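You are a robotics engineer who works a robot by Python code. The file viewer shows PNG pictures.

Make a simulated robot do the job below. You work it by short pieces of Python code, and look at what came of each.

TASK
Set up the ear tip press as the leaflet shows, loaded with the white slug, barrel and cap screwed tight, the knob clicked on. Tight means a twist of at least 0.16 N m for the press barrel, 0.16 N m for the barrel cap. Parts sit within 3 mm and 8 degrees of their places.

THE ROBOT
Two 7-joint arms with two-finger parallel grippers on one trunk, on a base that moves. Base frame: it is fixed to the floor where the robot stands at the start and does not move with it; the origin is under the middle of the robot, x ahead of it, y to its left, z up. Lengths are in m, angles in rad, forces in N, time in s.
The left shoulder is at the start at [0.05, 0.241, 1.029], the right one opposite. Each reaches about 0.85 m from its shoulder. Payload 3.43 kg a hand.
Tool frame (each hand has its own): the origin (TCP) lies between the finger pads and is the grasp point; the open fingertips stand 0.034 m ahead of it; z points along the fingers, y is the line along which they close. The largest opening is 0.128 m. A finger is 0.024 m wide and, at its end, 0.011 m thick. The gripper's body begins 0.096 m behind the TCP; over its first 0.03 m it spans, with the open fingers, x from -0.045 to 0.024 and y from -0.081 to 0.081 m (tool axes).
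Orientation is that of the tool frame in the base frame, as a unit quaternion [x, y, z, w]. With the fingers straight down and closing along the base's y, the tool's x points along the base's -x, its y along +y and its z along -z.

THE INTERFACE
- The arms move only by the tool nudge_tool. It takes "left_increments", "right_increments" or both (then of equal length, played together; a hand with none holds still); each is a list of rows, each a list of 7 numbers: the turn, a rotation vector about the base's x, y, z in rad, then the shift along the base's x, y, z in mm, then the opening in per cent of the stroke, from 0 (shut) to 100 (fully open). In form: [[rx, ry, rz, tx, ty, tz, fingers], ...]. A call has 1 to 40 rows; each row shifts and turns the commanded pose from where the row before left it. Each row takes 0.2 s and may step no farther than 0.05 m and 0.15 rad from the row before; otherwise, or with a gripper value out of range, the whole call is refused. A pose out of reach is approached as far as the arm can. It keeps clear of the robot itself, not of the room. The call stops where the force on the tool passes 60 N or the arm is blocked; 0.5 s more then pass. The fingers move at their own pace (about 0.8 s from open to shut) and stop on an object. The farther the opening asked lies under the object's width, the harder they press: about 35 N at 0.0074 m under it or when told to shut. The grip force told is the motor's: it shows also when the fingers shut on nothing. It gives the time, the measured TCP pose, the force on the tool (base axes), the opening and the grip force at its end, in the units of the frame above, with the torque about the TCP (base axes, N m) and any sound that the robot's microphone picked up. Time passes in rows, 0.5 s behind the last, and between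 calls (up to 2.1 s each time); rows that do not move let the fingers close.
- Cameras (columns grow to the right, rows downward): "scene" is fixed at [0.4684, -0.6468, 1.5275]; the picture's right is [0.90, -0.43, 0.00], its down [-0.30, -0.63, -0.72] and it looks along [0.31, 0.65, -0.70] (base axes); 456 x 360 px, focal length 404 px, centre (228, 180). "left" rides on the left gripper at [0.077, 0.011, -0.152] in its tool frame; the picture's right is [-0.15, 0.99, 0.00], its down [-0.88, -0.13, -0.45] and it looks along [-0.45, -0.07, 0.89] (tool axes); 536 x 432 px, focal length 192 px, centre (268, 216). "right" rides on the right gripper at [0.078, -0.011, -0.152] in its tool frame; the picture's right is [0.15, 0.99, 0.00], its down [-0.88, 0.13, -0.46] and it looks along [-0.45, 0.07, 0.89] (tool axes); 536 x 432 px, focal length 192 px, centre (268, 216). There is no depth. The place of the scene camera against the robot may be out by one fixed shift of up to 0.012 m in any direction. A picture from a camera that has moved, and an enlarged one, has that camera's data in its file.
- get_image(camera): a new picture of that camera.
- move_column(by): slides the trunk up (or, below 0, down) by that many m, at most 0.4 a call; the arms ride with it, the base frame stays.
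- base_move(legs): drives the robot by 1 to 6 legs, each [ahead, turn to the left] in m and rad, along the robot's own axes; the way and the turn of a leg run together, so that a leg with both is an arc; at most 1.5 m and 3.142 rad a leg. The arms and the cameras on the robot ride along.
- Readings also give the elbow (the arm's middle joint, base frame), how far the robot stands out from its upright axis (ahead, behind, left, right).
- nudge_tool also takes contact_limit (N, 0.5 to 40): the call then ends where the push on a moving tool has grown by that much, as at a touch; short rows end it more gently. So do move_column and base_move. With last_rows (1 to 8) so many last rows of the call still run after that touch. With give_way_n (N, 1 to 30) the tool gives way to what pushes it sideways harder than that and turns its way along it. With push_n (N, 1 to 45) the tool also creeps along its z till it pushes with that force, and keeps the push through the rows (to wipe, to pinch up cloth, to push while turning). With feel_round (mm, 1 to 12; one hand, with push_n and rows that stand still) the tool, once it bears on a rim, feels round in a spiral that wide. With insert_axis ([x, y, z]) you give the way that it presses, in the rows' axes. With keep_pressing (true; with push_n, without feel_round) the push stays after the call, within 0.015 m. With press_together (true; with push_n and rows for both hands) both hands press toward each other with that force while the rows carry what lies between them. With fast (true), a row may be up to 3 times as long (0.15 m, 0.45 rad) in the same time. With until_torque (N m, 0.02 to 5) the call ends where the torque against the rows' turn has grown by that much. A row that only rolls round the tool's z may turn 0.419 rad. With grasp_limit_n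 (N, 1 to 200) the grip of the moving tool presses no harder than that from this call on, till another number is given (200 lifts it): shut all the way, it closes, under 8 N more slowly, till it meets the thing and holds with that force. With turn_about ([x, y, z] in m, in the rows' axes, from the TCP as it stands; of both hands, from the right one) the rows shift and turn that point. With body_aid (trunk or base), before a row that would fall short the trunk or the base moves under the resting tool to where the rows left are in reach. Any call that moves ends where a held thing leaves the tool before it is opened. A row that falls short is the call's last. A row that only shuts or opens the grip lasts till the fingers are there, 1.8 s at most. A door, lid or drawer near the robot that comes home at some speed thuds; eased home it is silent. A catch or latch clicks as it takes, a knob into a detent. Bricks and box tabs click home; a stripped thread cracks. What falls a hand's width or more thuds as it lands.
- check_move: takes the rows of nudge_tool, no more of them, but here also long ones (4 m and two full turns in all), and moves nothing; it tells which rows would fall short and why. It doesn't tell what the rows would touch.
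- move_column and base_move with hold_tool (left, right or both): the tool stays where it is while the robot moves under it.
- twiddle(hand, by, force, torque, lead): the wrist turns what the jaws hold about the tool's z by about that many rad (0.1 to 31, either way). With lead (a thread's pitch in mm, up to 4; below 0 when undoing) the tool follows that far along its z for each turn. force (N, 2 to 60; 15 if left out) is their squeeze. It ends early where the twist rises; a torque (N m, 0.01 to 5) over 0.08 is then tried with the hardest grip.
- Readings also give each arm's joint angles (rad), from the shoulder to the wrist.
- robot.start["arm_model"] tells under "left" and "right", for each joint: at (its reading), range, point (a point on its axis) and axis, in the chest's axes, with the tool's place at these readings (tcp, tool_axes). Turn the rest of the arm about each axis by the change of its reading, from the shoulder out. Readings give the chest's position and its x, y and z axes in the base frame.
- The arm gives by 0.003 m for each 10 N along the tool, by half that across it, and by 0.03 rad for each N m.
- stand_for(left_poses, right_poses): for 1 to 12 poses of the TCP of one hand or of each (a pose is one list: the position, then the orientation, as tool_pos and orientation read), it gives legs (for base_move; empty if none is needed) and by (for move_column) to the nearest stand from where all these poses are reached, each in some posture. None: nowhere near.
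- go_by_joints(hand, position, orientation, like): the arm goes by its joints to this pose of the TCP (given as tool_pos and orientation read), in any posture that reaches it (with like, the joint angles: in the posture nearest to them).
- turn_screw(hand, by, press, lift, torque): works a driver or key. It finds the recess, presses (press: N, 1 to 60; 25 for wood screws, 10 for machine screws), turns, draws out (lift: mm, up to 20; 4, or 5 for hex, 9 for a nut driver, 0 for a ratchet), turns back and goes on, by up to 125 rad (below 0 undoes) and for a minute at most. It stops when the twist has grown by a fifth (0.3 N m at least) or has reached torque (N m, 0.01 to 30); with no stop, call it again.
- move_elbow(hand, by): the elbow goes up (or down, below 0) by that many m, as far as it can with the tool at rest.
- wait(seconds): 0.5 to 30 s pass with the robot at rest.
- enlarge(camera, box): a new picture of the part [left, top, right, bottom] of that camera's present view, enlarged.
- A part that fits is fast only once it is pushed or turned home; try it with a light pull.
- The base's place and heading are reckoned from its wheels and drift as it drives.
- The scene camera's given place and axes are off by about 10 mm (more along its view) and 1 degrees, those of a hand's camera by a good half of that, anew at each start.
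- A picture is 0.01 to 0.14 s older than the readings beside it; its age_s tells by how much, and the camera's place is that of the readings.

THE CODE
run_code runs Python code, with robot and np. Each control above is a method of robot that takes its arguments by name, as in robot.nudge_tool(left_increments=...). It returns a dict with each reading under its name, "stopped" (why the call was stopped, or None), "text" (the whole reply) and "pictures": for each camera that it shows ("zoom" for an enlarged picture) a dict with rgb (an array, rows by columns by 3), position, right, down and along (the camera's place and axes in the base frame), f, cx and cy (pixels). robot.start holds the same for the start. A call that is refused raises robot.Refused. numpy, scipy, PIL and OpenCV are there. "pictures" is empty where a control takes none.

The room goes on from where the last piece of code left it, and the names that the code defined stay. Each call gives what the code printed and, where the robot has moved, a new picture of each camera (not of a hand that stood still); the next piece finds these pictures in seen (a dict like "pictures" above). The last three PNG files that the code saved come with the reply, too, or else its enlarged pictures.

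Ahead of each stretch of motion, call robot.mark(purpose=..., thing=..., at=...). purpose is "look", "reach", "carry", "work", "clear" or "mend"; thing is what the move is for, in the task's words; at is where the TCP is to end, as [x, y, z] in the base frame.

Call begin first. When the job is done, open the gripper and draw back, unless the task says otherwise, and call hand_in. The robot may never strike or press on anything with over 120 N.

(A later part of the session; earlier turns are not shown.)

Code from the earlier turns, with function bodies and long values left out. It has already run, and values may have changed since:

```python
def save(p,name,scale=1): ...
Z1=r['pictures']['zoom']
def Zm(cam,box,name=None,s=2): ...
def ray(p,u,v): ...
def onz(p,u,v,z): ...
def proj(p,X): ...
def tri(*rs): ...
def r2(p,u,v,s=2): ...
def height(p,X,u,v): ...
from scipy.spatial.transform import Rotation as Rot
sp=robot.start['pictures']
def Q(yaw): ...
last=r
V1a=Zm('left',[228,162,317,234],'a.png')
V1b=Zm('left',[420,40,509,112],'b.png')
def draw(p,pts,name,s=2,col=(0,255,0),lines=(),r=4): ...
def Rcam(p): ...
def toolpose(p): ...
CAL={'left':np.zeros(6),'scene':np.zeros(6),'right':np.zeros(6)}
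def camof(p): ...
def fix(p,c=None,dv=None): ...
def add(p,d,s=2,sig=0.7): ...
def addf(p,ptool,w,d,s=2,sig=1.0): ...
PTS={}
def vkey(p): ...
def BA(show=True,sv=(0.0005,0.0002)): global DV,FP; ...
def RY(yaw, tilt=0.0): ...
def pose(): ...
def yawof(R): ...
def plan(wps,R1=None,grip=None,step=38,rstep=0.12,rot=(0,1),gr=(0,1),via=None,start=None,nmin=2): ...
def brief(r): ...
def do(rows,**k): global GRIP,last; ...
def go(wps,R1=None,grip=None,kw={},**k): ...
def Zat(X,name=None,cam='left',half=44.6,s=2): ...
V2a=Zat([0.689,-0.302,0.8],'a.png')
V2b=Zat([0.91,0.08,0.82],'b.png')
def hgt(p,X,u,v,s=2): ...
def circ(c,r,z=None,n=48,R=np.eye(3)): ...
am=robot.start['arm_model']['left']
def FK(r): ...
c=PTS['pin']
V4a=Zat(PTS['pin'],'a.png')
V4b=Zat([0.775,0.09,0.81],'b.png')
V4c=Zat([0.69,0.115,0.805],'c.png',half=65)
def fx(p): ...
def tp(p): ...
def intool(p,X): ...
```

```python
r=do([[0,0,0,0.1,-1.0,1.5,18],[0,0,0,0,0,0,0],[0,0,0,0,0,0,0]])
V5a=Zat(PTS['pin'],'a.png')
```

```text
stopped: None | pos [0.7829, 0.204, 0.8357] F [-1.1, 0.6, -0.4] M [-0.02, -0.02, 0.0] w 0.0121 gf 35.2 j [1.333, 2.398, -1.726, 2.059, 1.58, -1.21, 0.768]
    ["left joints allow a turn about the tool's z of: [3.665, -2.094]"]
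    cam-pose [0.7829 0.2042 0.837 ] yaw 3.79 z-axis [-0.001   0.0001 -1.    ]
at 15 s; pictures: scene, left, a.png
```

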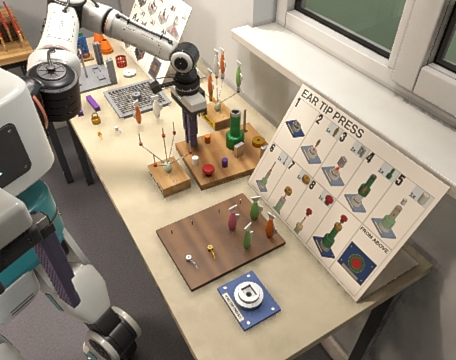

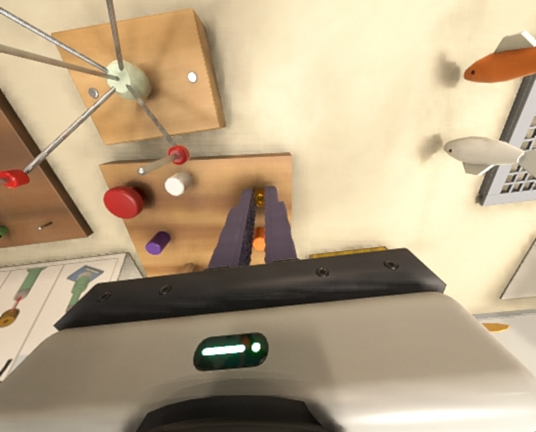

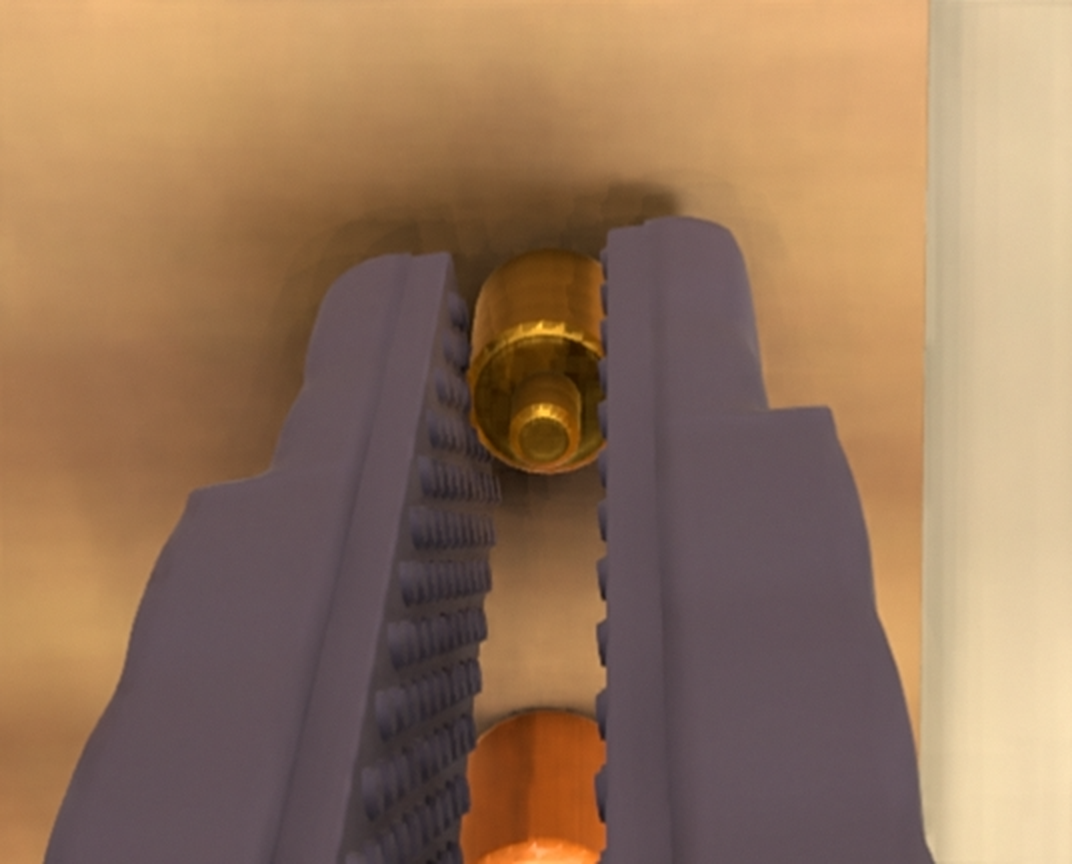

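```python
add(V5a,{'pin':(544,440)})
PC=np.mean([PTS[k] for k in('nl','fl','fr','nr')],axis=0); print(PC)
robot.mark(purpose='carry',thing='core pin',at=[PC[0],PC[1],0.84])
t,R=pose()
go([[t[0],t[1],0.87],[t[0],t[1],0.90],[0.785,0.14,0.96],[0.765,-0.05,0.965],[0.705,-0.26,0.945],[PC[0],PC[1],0.885]],RY(4),grip=0)
V6a=Zat([PC[0],PC[1],0.80],'a.png',half=60); V6b=Zat([PC[0],PC[1],0.81],'b.png'); S6=Zat([PC[0],PC[1],0.82],'c.png',cam='scene')
```

```text
[ 0.6919 -0.3014  0.8043]
25 rows
stopped: None | pos [0.6913, -0.3017, 0.8851] F [0.3, -0.7, 0.0] M [0.0, -0.01, -0.02] w 0.0123 gf 34.7 j [1.29, 0.803, -1.211, 1.658, 1.388, -1.738, 1.927]
    ["left joints allow a turn about the tool's z of: [4.887, -1.047]"]
    cam-pose [ 0.6926 -0.3021  0.8841] yaw 3.89 z-axis [-0.0009 -0.001  -1.    ]
at 20 s; pictures: scene, left, a.png, b.png, c.png
```

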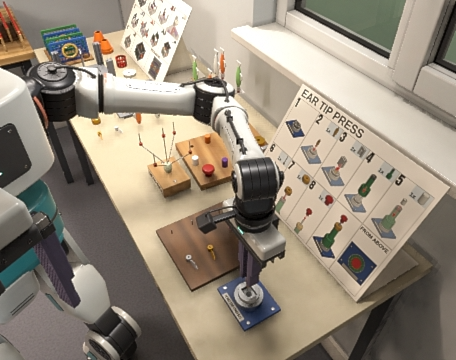

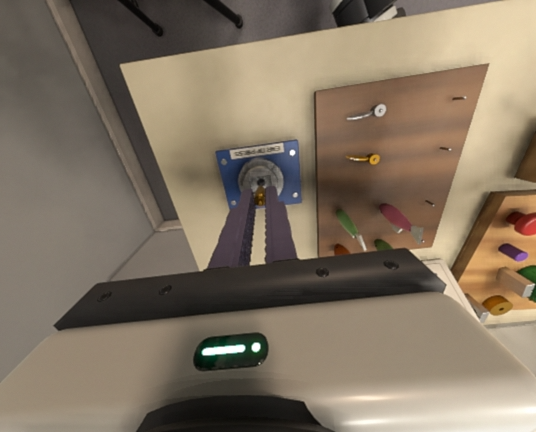

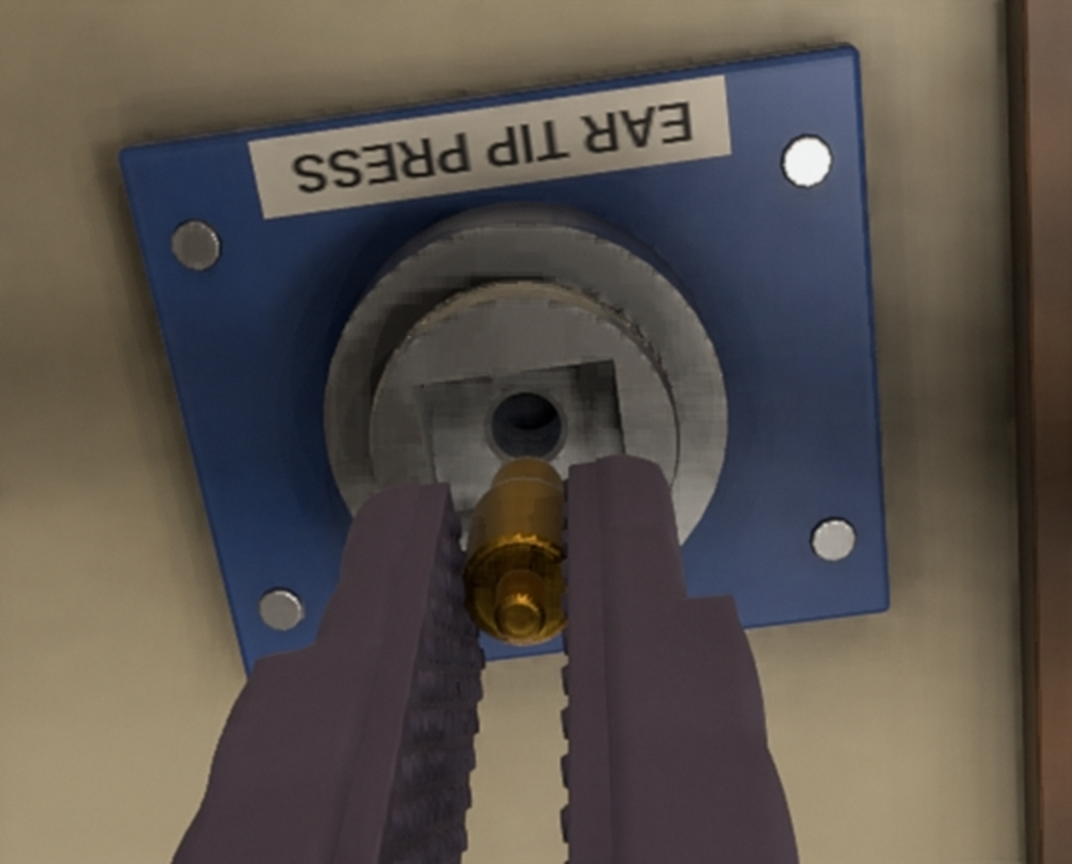

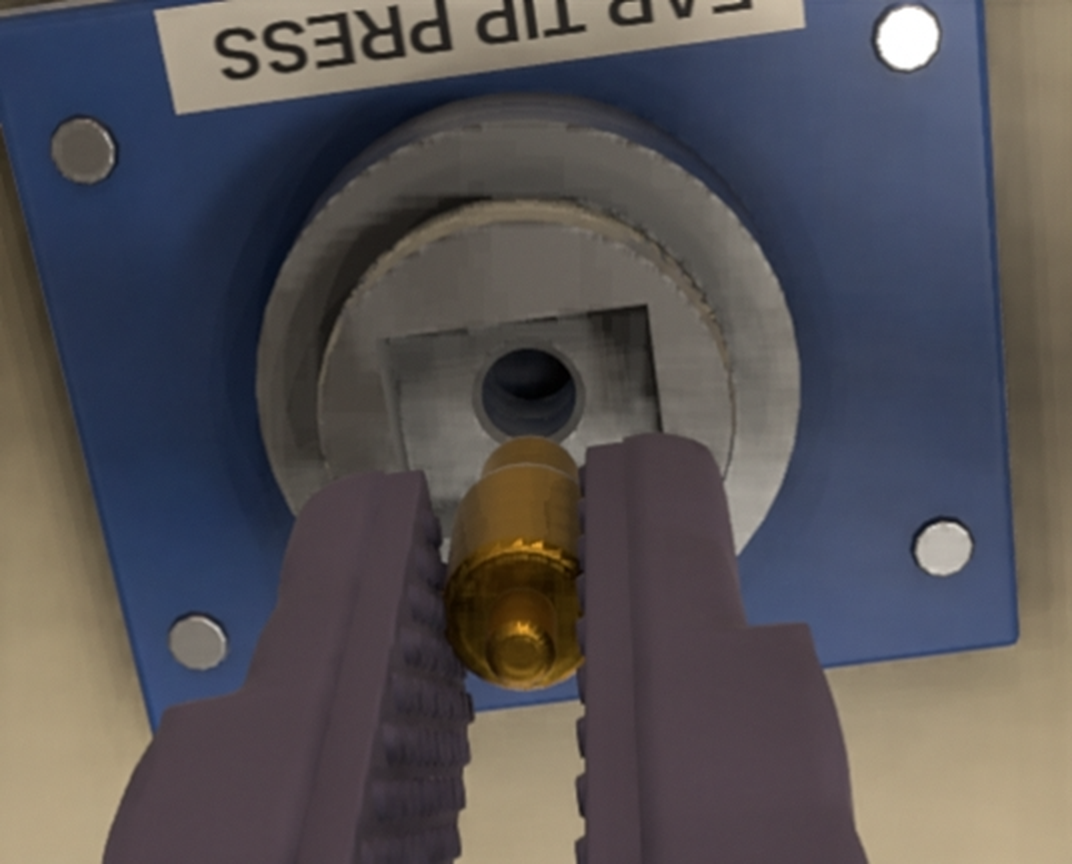

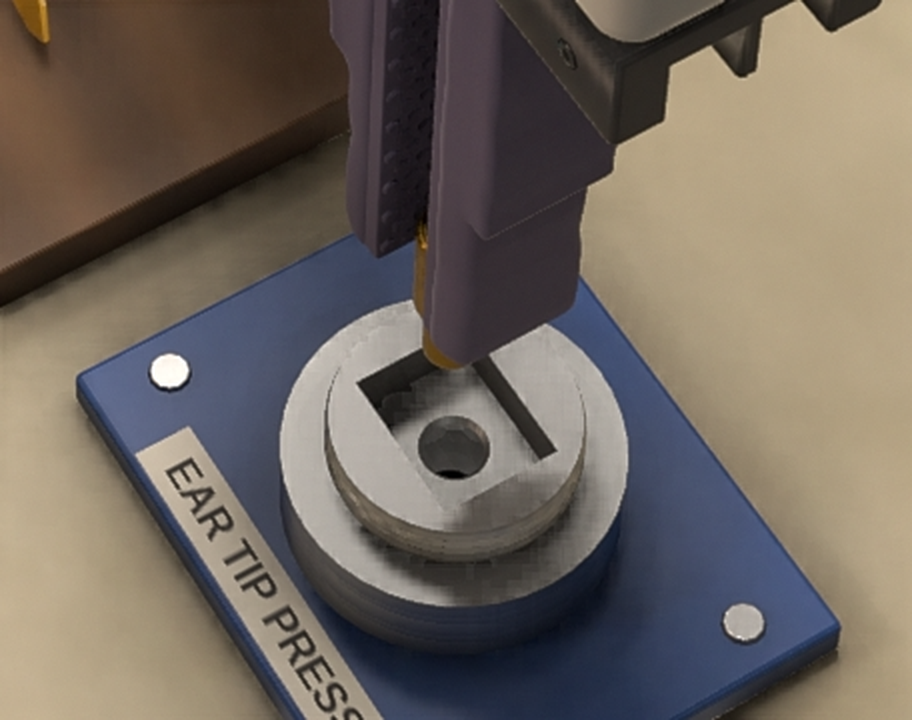

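```python
add(V6b,{'A':(907,37),'B':(942,547),'C':(197,641),'D':(83,150),'nl':(647,305),'nr':(384,339),'hole':(529,398)})
add(V1a,{'hole':(533,458)}); add(V2a,{'hole':(556,446)},sig=1.2); add(S6,{'hole':(454,446),'A':(169,371),'C':(743,622),'nl':(357,383),'fr':(557,452)})
addf(V6b,V6b,0.0123,{(1,-1):(424,471),(1,1):(586,449)},sig=1.5)
s=BA(show=False,sv=(0.001,0.0007)); print(CAL['left'],FP); print(np.array(list(DV.values()))*1000)
for k in ('pin','hole','nl','fl','fr','nr','A','B','C','D','bnr'): print(k,PTS[k])
print('pin at grip',intool(V5a,PTS['pin']))
print('hole in tool',intool(V6b,PTS['hole']),'tool',tp(V6b)[1])
def tool_ray_z(p,u,v,z,s=2):
    R,t=toolpose(p); o,d=ray(fix(p),u/s,v/s); o=R.T@(o-t); d=R.T@d; return o+d*(z-o[2])/d[2]
zt_=intool(V5a,PTS['pin'])[2]
print('pin tip now',tool_ray_z(V6b,520,654,zt_))
R,t=tp(V6b); c=tool_ray_z(V6b,520,654,zt_); C=t+R@c
draw(fx(V6b),[],'a.png',lines=[circ(C,0.0028),circ(C-[0,0,0.008],0.00675),circ(C-[0,0,0.028],0.00675),circ(C-[0,0,0.042],0.0048),circ(PTS['hole'],0.0052)])
draw(fix(S6),[],'b.png',lines=[circ(C,0.0028),circ(C-[0,0,0.008],0.00675),circ(C-[0,0,0.028],0.00675),circ(C-[0,0,0.042],0.0048),circ(PTS['hole'],0.0052)])
```

```text
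[ 0.0013  0.0168 -0.0028  0.0043  0.0041 -0.0038] [-0.0004  0.0009  0.0001]
[[ 0.0877  0.6118 -0.9435 -0.4595 -0.2661  0.2264]
 [ 0.3912  0.1478 -0.1354 -0.2739  0.4432  0.26  ]
 [-0.0176 -0.2906  1.0712 -0.0731  0.0028 -0.13  ]
 [-0.0313 -0.241   0.4213  0.5234  0.2048 -0.0098]
 [-0.0233 -0.0652  0.207   0.2503 -0.3519 -0.604 ]
 [-0.0362  0.0496 -0.0186 -0.1202 -0.1047 -0.0454]]
pin [0.7826 0.2039 0.8195]
hole [ 0.6928 -0.3026  0.7933]
nl [ 0.6809 -0.2891  0.8029]
fl [ 0.7032 -0.2879  0.803 ]
fr [ 0.7049 -0.3162  0.803 ]
nr [ 0.6823 -0.3167  0.8042]
A [ 0.6599 -0.2586  0.7783]
B [ 0.7197 -0.255   0.7782]
C [ 0.7254 -0.3467  0.778 ]
D [ 0.6656 -0.3505  0.7778]
bnr [0.7387 0.0406 0.7918]
pin at grip [ 0.0002 -0.0002  0.0175]
hole in tool [-0.0006 -0.0009  0.091 ] tool [ 0.6923 -0.3016  0.8844]
pin tip now [ 0.0004 -0.0002  0.0175]
at 20 s; pictures: a.png, b.png
```

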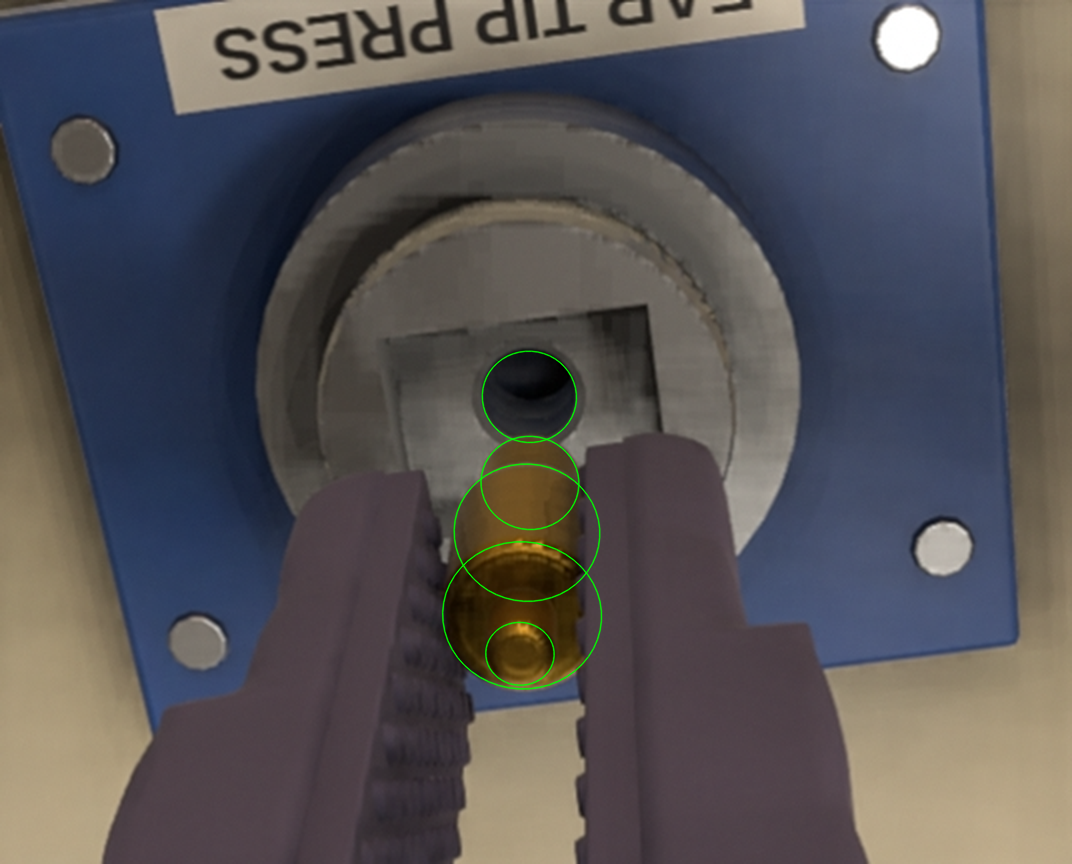

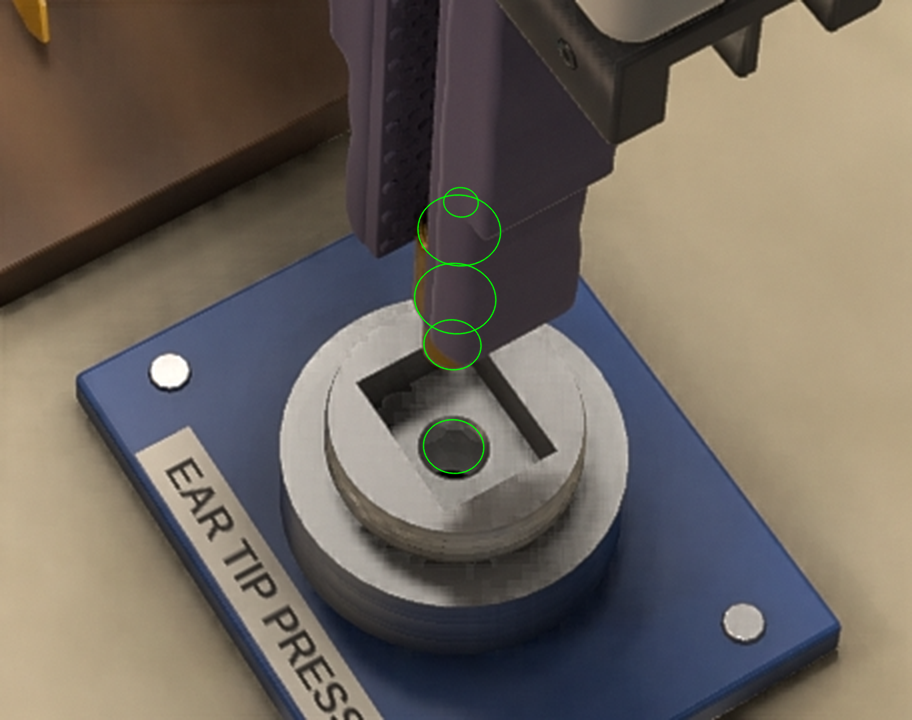

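```python
rows=[[0,0,0,1.0,-0.7,-8,0],[0,0,0,0,0,-10,0],[0,0,0,0,0,-10,0]]+[[0,0,0,0,0,-3,0]]*5+[[0,0,0,0,0,-1.5,0]]*3
r=do(rows,contact_limit=4)
V7=Zat(PTS['hole'],'a.png'); S7=Zat(PTS['hole'],'b.png',cam='scene')
```

```text
stopped: stopped in row 11 (left hand): the force on the tool changed by as much as was asked; the commanded pose now lies on the row's line, as far along as the tool got | pos [0.6917, -0.3022, 0.8383] F [0.6, -1.0, 0.0] M [-0.01, -0.02, -0.02] w 0.0123 gf 35.6 j [1.206, 0.798, -1.237, 1.637, 1.323, -1.651, 1.908]
    ["left joints allow a turn about the tool's z of: [4.887, -1.047]", "stopped in row 11 (left hand): the force on the tool changed by as much as was asked; the commanded pose now lies on the row's line, as far along as the tool got"]
    cam-pose [ 0.6922 -0.302   0.8378] yaw 3.92 z-axis [ 0.0004  0.0009 -1.    ]
at 23 s; pictures: scene, left, a.png, b.png
```

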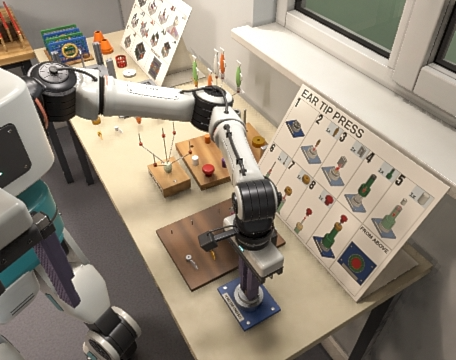

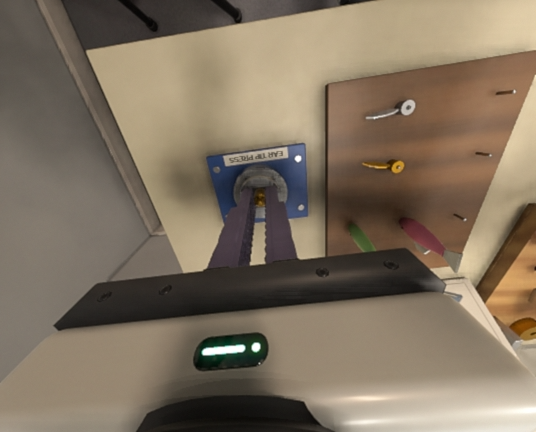

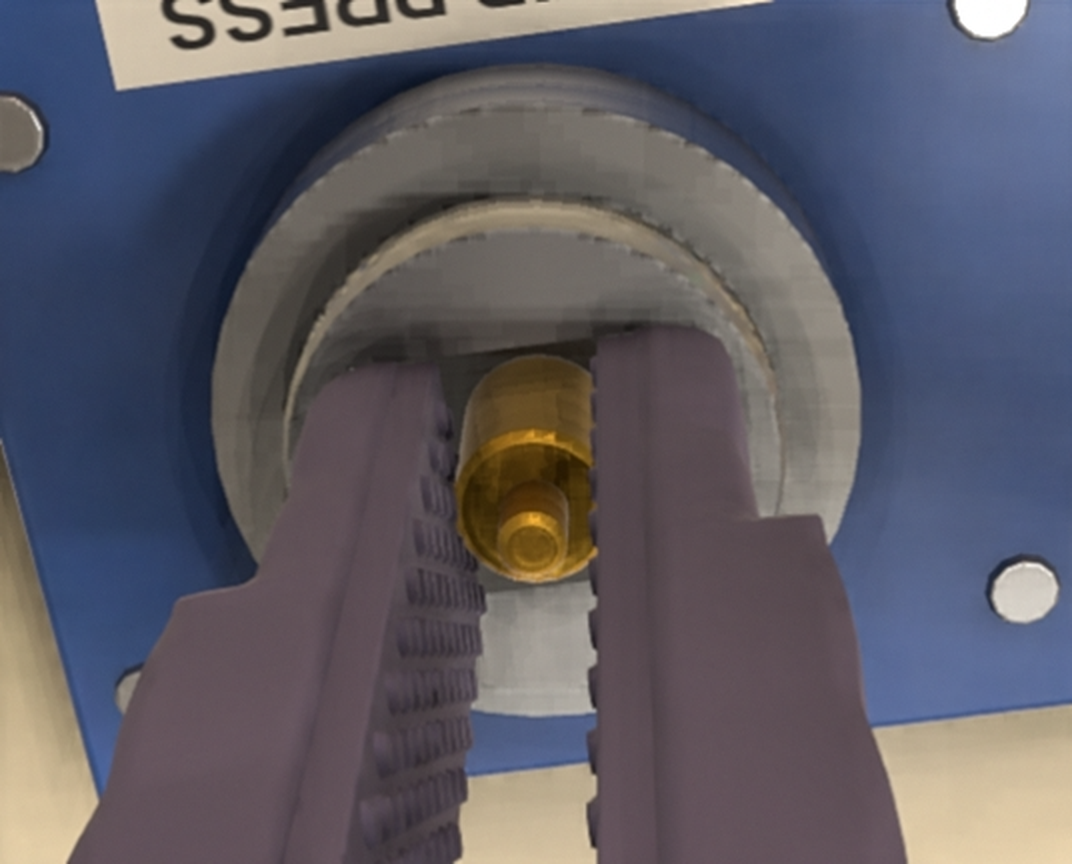

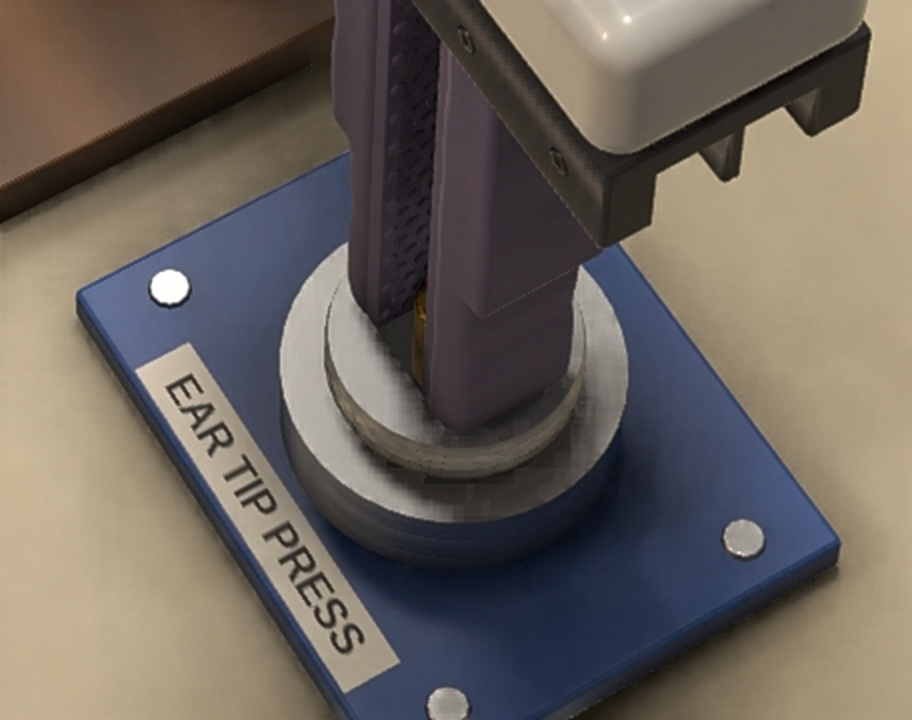

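```python
add(V7,{'B':(1025,591),'pin2':(532,548)})
robot.mark(purpose='clear',thing='core pin',at=[0.692,-0.302,0.84])
do([[0,0,0,0,0,0.5,20]])
M1=np.mean([PTS[k] for k in('m1a','m1b','m1c','m1d')],axis=0)
d=PTS['m1b']-PTS['m1a']+PTS['m1d']-PTS['m1c']; a1=np.degrees(np.arctan2(d[1],d[0])); print(M1,a1)
robot.mark(purpose='reach',thing='first mould half',at=[M1[0],M1[1],0.844])
t,R=pose()
go([[t[0],t[1],0.87],[t[0]+0.003,t[1]+0.005,0.90],[0.73,-0.20,0.955],[0.81,0.0,0.975],[M1[0]-0.008,M1[1]-0.008,0.955],[M1[0],M1[1],0.895]],RY(a1-90),grip=33,rot=(0.12,0.85),gr=(0.1,0.5))
V8a=Zat(M1,'a.png'); V8b=Zat([0.948,0.06,0.815],'b.png'); S8=Zat(PTS['hole'],'c.png',cam='scene')
```

```text
stopped: None | pos [0.6917, -0.3018, 0.8381] F [-0.7, -0.5, 0.0] M [-0.03, -0.03, 0.01] w 0.0257 gf 0.1 j [1.206, 0.799, -1.237, 1.639, 1.323, -1.651, 1.916]
    ["left joints allow a turn about the tool's z of: [4.887, -1.047]"]
    cam-pose [ 0.6921 -0.3025  0.8377] yaw 4.37 z-axis [-0.0008 -0.0005 -1.    ]
[0.8872 0.1031 0.8317] 13.355848676663049
24 rows
stopped: None | pos [0.8867, 0.1037, 0.8943] F [0.7, 0.0, 0.4] M [-0.01, 0.01, 0.0] w 0.0425 gf 0.0 j [1.272, 1.979, -1.403, 1.74, 1.669, -1.447, -0.524]
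    ["left joints allow a turn about the tool's z of: [2.443, -3.491]"]
    cam-pose [0.8863 0.1048 0.896 ] yaw -76.84 z-axis [-0.0016 -0.0002 -1.    ]
at 29 s; pictures: scene, left, a.png, b.png, c.png
```

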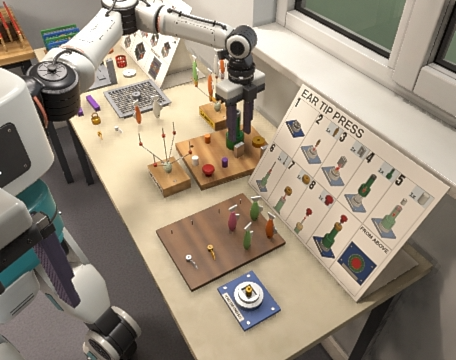

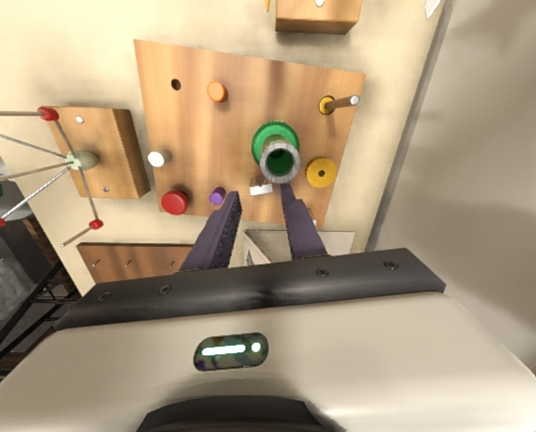

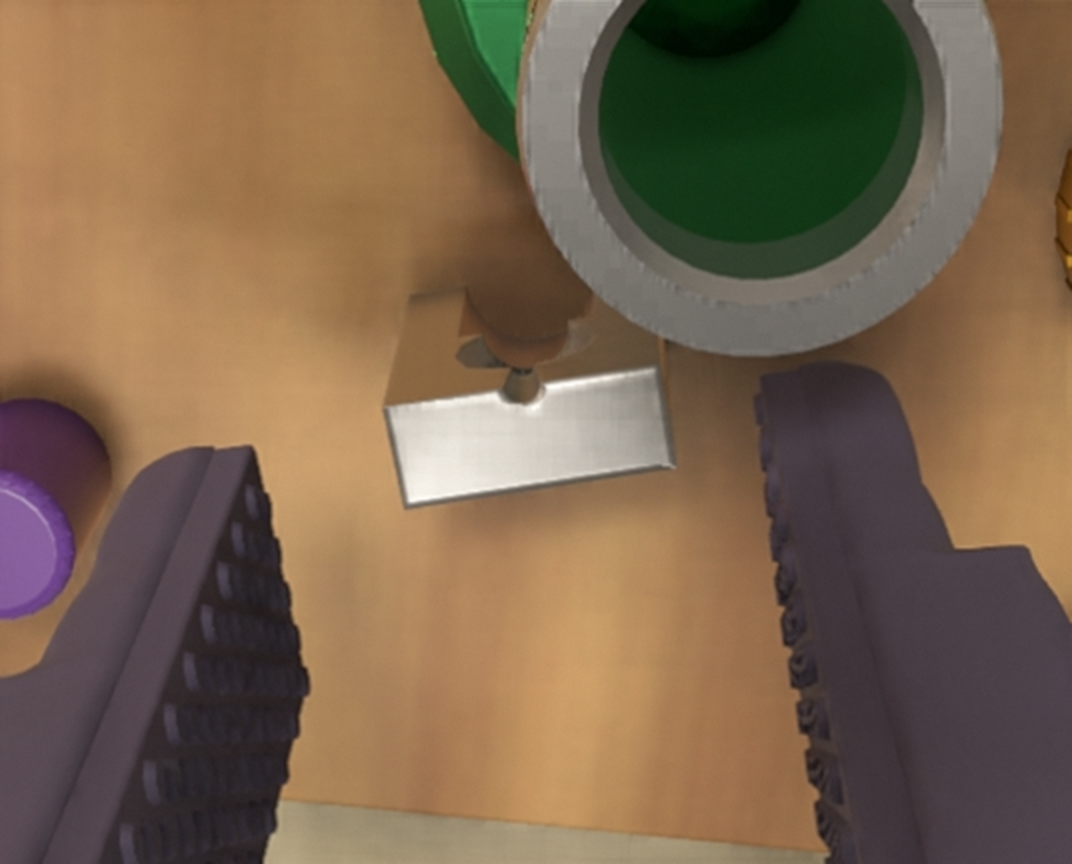

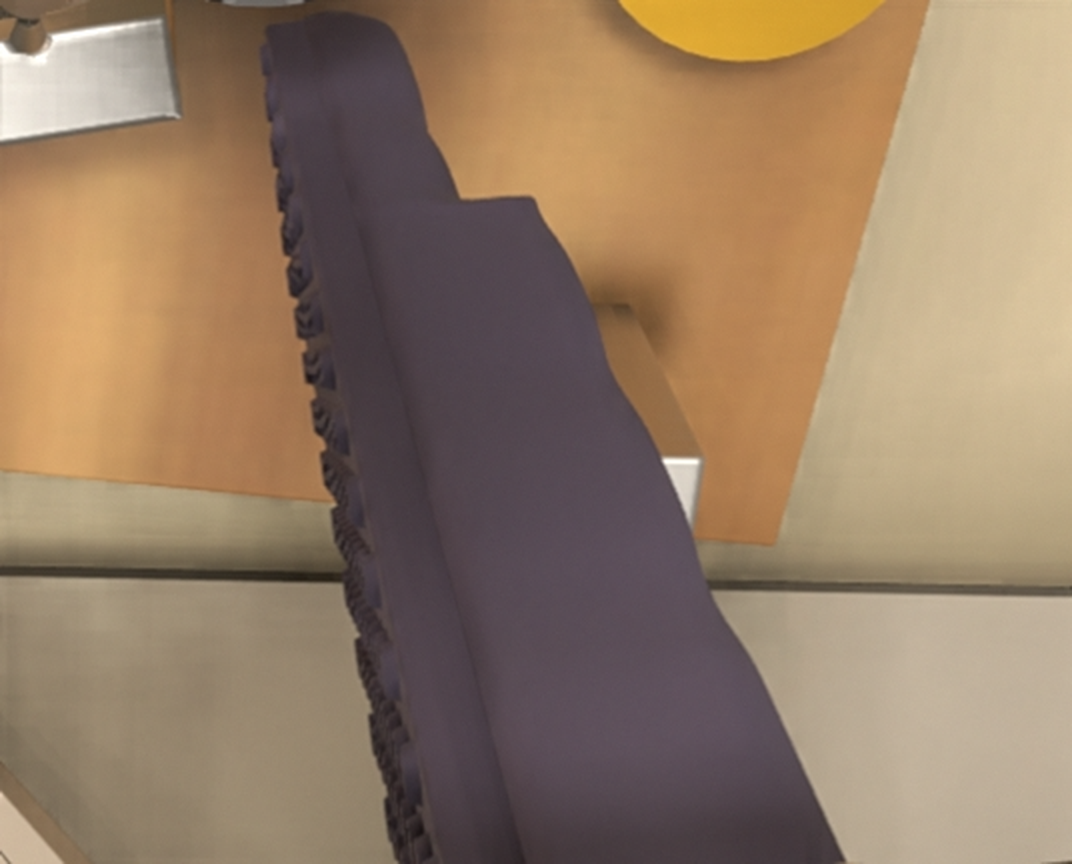

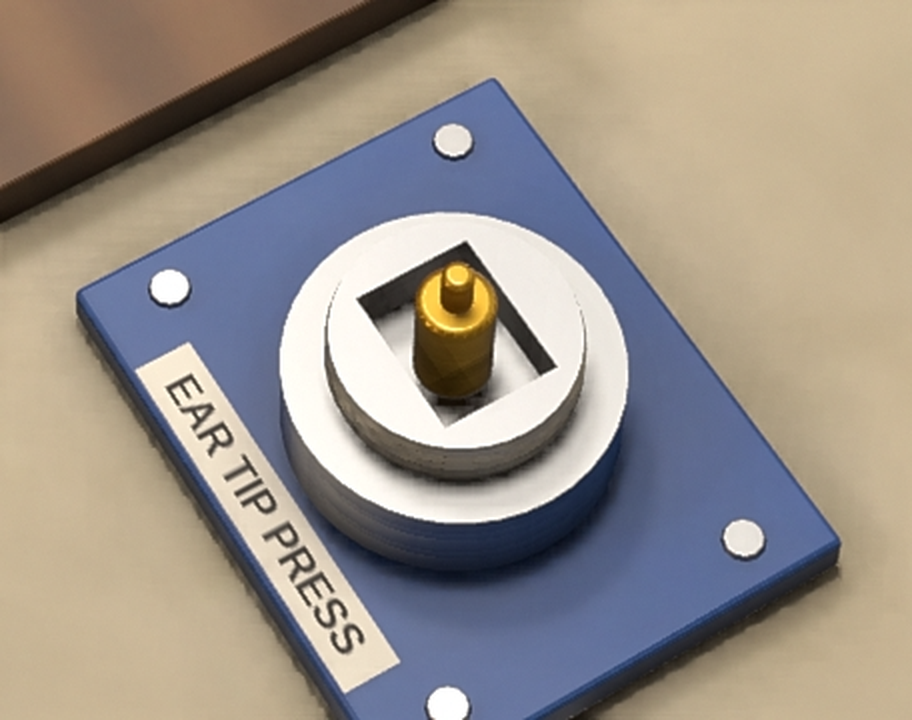

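```python
V8c=Zat([0.96,0.165,0.82],'a.png',half=62); V8d=Zat([0.775,0.10,0.81],'b.png',half=55); V8e=Zat([0.90,0.158,0.87],'c.png')
```

```text
at 29 s; pictures: a.png, b.png, c.png
```

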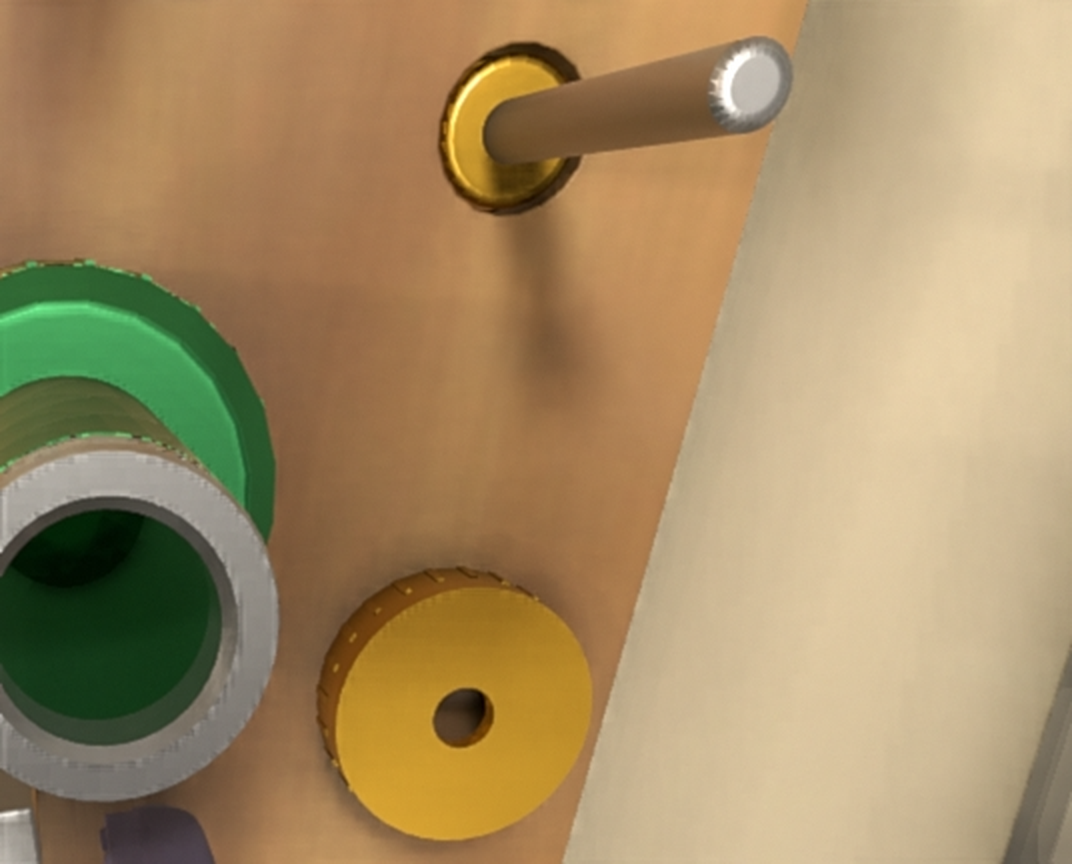

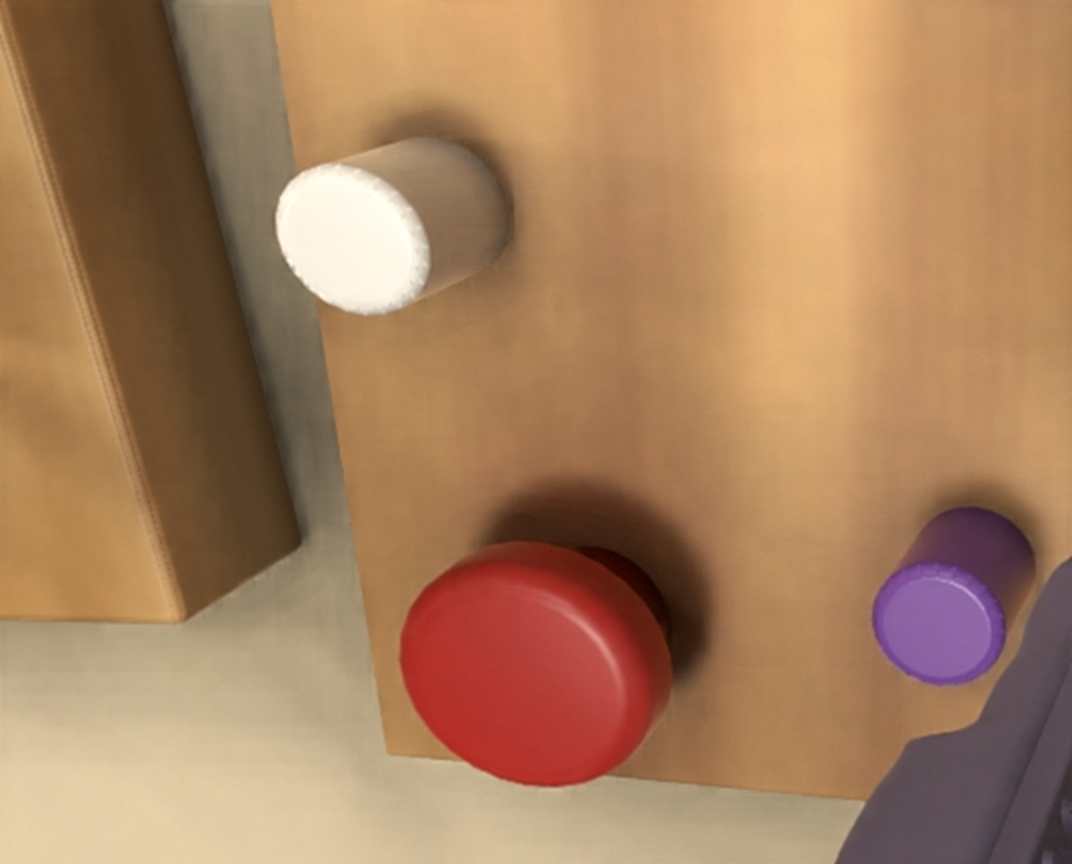

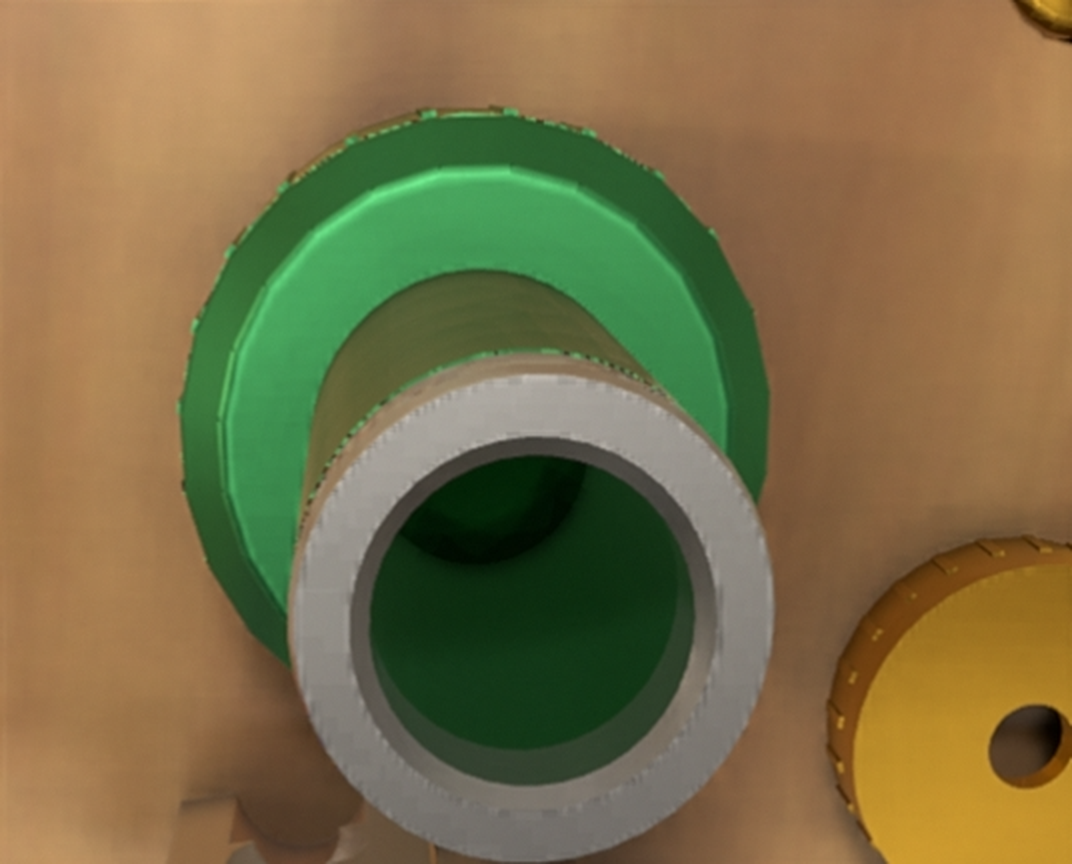

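```python
add(V8a,{'m1c':(384,406),'m1d':(659,366),'m1b':(676,468),'m1a':(405,508),'m1c0':(410,295)}); add(V1b,{'m1c0':(154,190)},sig=1.5)
add(V8b,{'m2d':(703,458),'m2d0':(630,304),'bfr':(777,545)}); add(V2b,{'bfr':(387,737)})
add(V8c,{'rod':(753,85),'cap':(463,717),'barrel':(99,627)},sig=1); add(V8d,{'white':(349,239),'purple':(937,627),'bnr':(387,753)},sig=1)
add(S8,{'pin2':(458,274)})
s=BA(show=False,sv=(0.001,0.0007)); print(CAL['left'],FP); print(np.array(list(DV.values()))*1000); print(np.sqrt(np.mean(s.fun**2)),np.abs(s.fun).max())
for k in ('m1a','m1b','m1c','m1d','m1c0','m2a','m2b','m2c','m2d','rod','cap','barrel','white','bnr','bfr','pin2','hole','lbl'): print(k,PTS[k])
R,t=tp(V8a); zt_=np.mean([intool(V8a,PTS[k])[2] for k in('m1a','m1b','m1c','m1d')])
cs=np.array([tool_ray_z(V8a,*uv,zt_) for uv in((384,406),(659,366),(676,468),(405,508))]); print(cs, cs.mean(0),t)
d=cs[1]-cs[0]+cs[2]-cs[3]; print('angle',np.degrees(np.arctan2(d[0],d[1])))
o,d=r2(fix(Z1),424,12); bl=PTS['lbl']; e=np.array([np.sin(np.radians(4.5)),-np.cos(np.radians(4.5)),0]); print('leaflet tl',o+d*((bl-o)@e)/(d@e), 'br',onz(fix(Z1),297,354,0.773))
print('leaflet base edge',onz(fx(V8b),0,286,0.774),onz(fx(V8b),536,296,0.774))
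```

```text
[ 0.0025  0.016  -0.0029  0.0045  0.0043 -0.0037] [-0.0004  0.0009  0.0001]
[[ 0.0637  0.7235 -0.7901 -0.466  -0.2688  0.2647]
 [-0.0753 -0.2052 -0.0274  0.5299 -0.1439  0.175 ]
 [ 0.5749  0.2537 -0.1037 -0.5517  0.7951  0.2971]
 [ 0.1418 -0.4741  0.8406 -0.1286  0.1032 -0.0851]
 [-0.0105 -0.1755  0.3693  0.345   0.3015 -0.0672]
 [ 0.0254 -0.0093  0.1611  0.1291 -0.2341 -0.6484]
 [-0.0054  0.1148 -0.0094 -0.2778 -0.0223 -0.1162]
 [-0.1147 -0.0307  0.2144  0.4145 -0.5618 -0.0608]]
0.42844727975547475 2.317018189509866
m1a [0.8745 0.0942 0.8322]
m1b [0.9014 0.101  0.8325]
m1c [0.8718 0.1048 0.8322]
m1d [0.8986 0.1115 0.8325]
m1c0 [0.8718 0.1048 0.7928]
m2a [0.936  0.0551 0.8312]
m2b [0.9629 0.0566 0.832 ]
m2c [0.9337 0.0651 0.833 ]
m2d [0.962  0.0672 0.8322]
rod [0.9569 0.2    0.8706]
cap [0.9625 0.1237 0.8086]
barrel [0.8979 0.1521 0.9104]
white [0.7594 0.1245 0.8178]
bnr [0.7384 0.0408 0.792 ]
bfr [0.9886 0.0343 0.7911]
pin2 [ 0.6921 -0.3022  0.8217]
hole [ 0.6924 -0.3022  0.7937]
lbl [0.8633 0.0079 0.7735]
[[ 0.004  -0.0143  0.0636]
 [ 0.0043  0.0133  0.0636]
 [-0.0065  0.0136  0.0636]
 [-0.0069 -0.0141  0.0636]] [-0.0013 -0.0004  0.0636] [0.8868 0.1042 0.896 ]
angle 0.6901390386690477
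leaflet tl [1.0161 0.0199 1.0328] br [ 0.8917 -0.4088  0.773 ]
leaflet base edge [0.8873 0.0108 0.774 ] [1.0391 0.0207 0.774 ]
at 29 s; pictures: none, as the robot has not moved
```

```python
def rel(p,dtool,dz=0):
    R,t=toolpose(p); v=R@np.array(dtool,float); return t+v+[0,0,dz]
t,R=pose(); g=rel(V8a,[-0.0013,-0.0004,0]); 
go([[g[0],g[1],0.875],[g[0],g[1],0.8445]],RY(yawof(R)+0.7),grip=29,step=14)
V9=Zat(M1,'a.png')
```

```text
5 rows
stopped: None | pos [0.8857, 0.1025, 0.8451] F [0.5, -0.5, 0.1] M [-0.01, 0.0, -0.01] w 0.0374 gf 0.0 j [1.234, 1.946, -1.529, 1.726, 1.653, -1.283, -0.508]
    ["left joints allow a turn about the tool's z of: [2.443, -3.491]"]
    cam-pose [0.8876 0.1036 0.8455] yaw -76.35 z-axis [-0.0008 -0.0007 -1.    ]
at 31 s; pictures: scene, left, a.png
```

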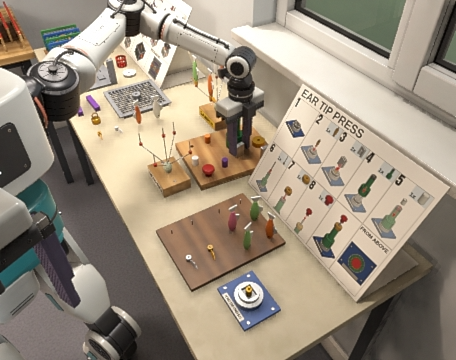

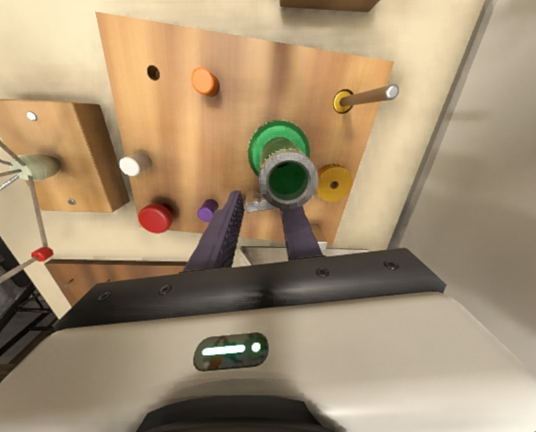

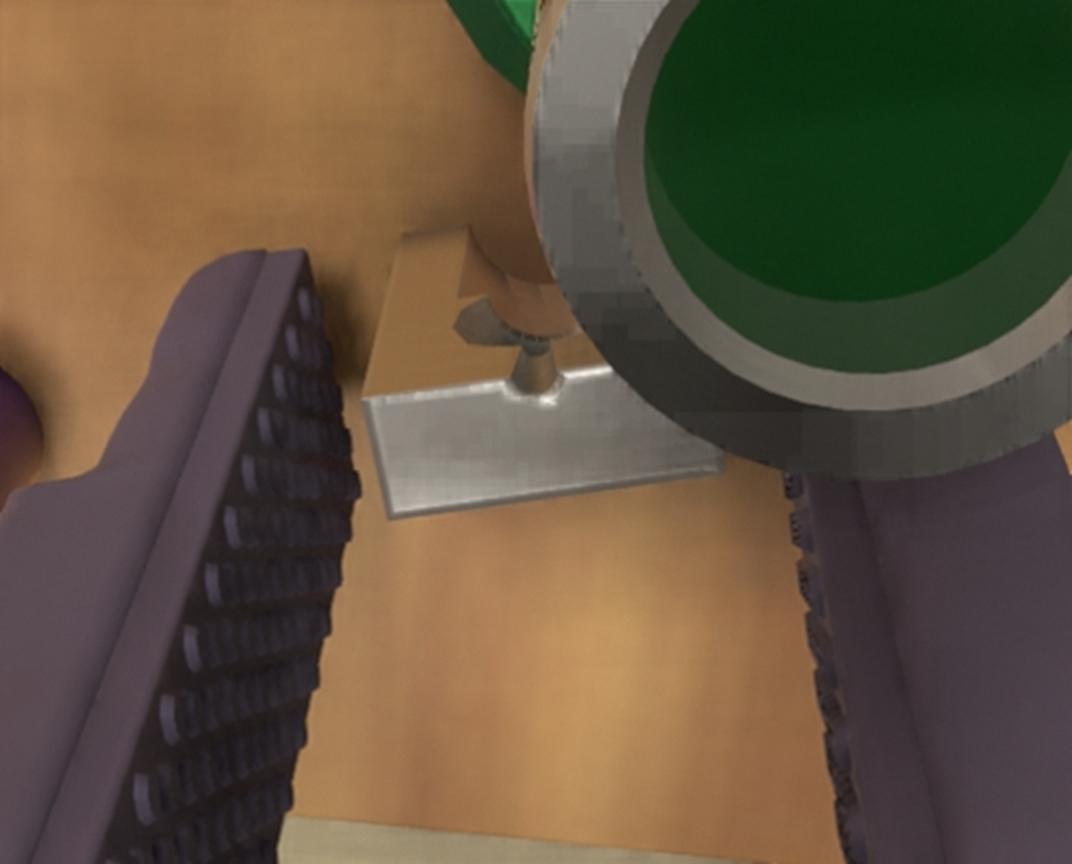

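```python
zt_=toolpose(V9)[1][2]-0.8323
cs=np.array([tool_ray_z(V9,*uv,zt_) for uv in((361,398),(388,520),(724,473))]); print(cs,(cs[0]+cs[2])/2)
off=(cs[0]+cs[2])/2; v=toolpose(V9)[0]@np.array([0,off[1],0])*1000; print(v)
do([[0,0,0,v[0],v[1],0,24],[0,0,0,0,0,0,0],[0,0,0,0,0,0,0]])
V10=Zat(M1,'a.png')
```

```text
[[ 0.0056 -0.014   0.0132]
 [-0.0053 -0.0138  0.0132]
 [-0.005   0.0139  0.0132]] [ 0.0003 -0.      0.0132]
[-0.0473 -0.0115  0.    ]
stopped: None | pos [0.8857, 0.1025, 0.8449] F [-0.4, 0.8, -0.8] M [-0.01, 0.03, -0.01] w 0.0271 gf 34.7 j [1.234, 1.946, -1.529, 1.728, 1.653, -1.283, -0.508]
    ["left joints allow a turn about the tool's z of: [2.443, -3.491]"]
    cam-pose [0.8875 0.1036 0.8452] yaw -76.35 z-axis [-0.0007 -0.0006 -1.    ]
at 32 s; pictures: scene, left, a.png
```

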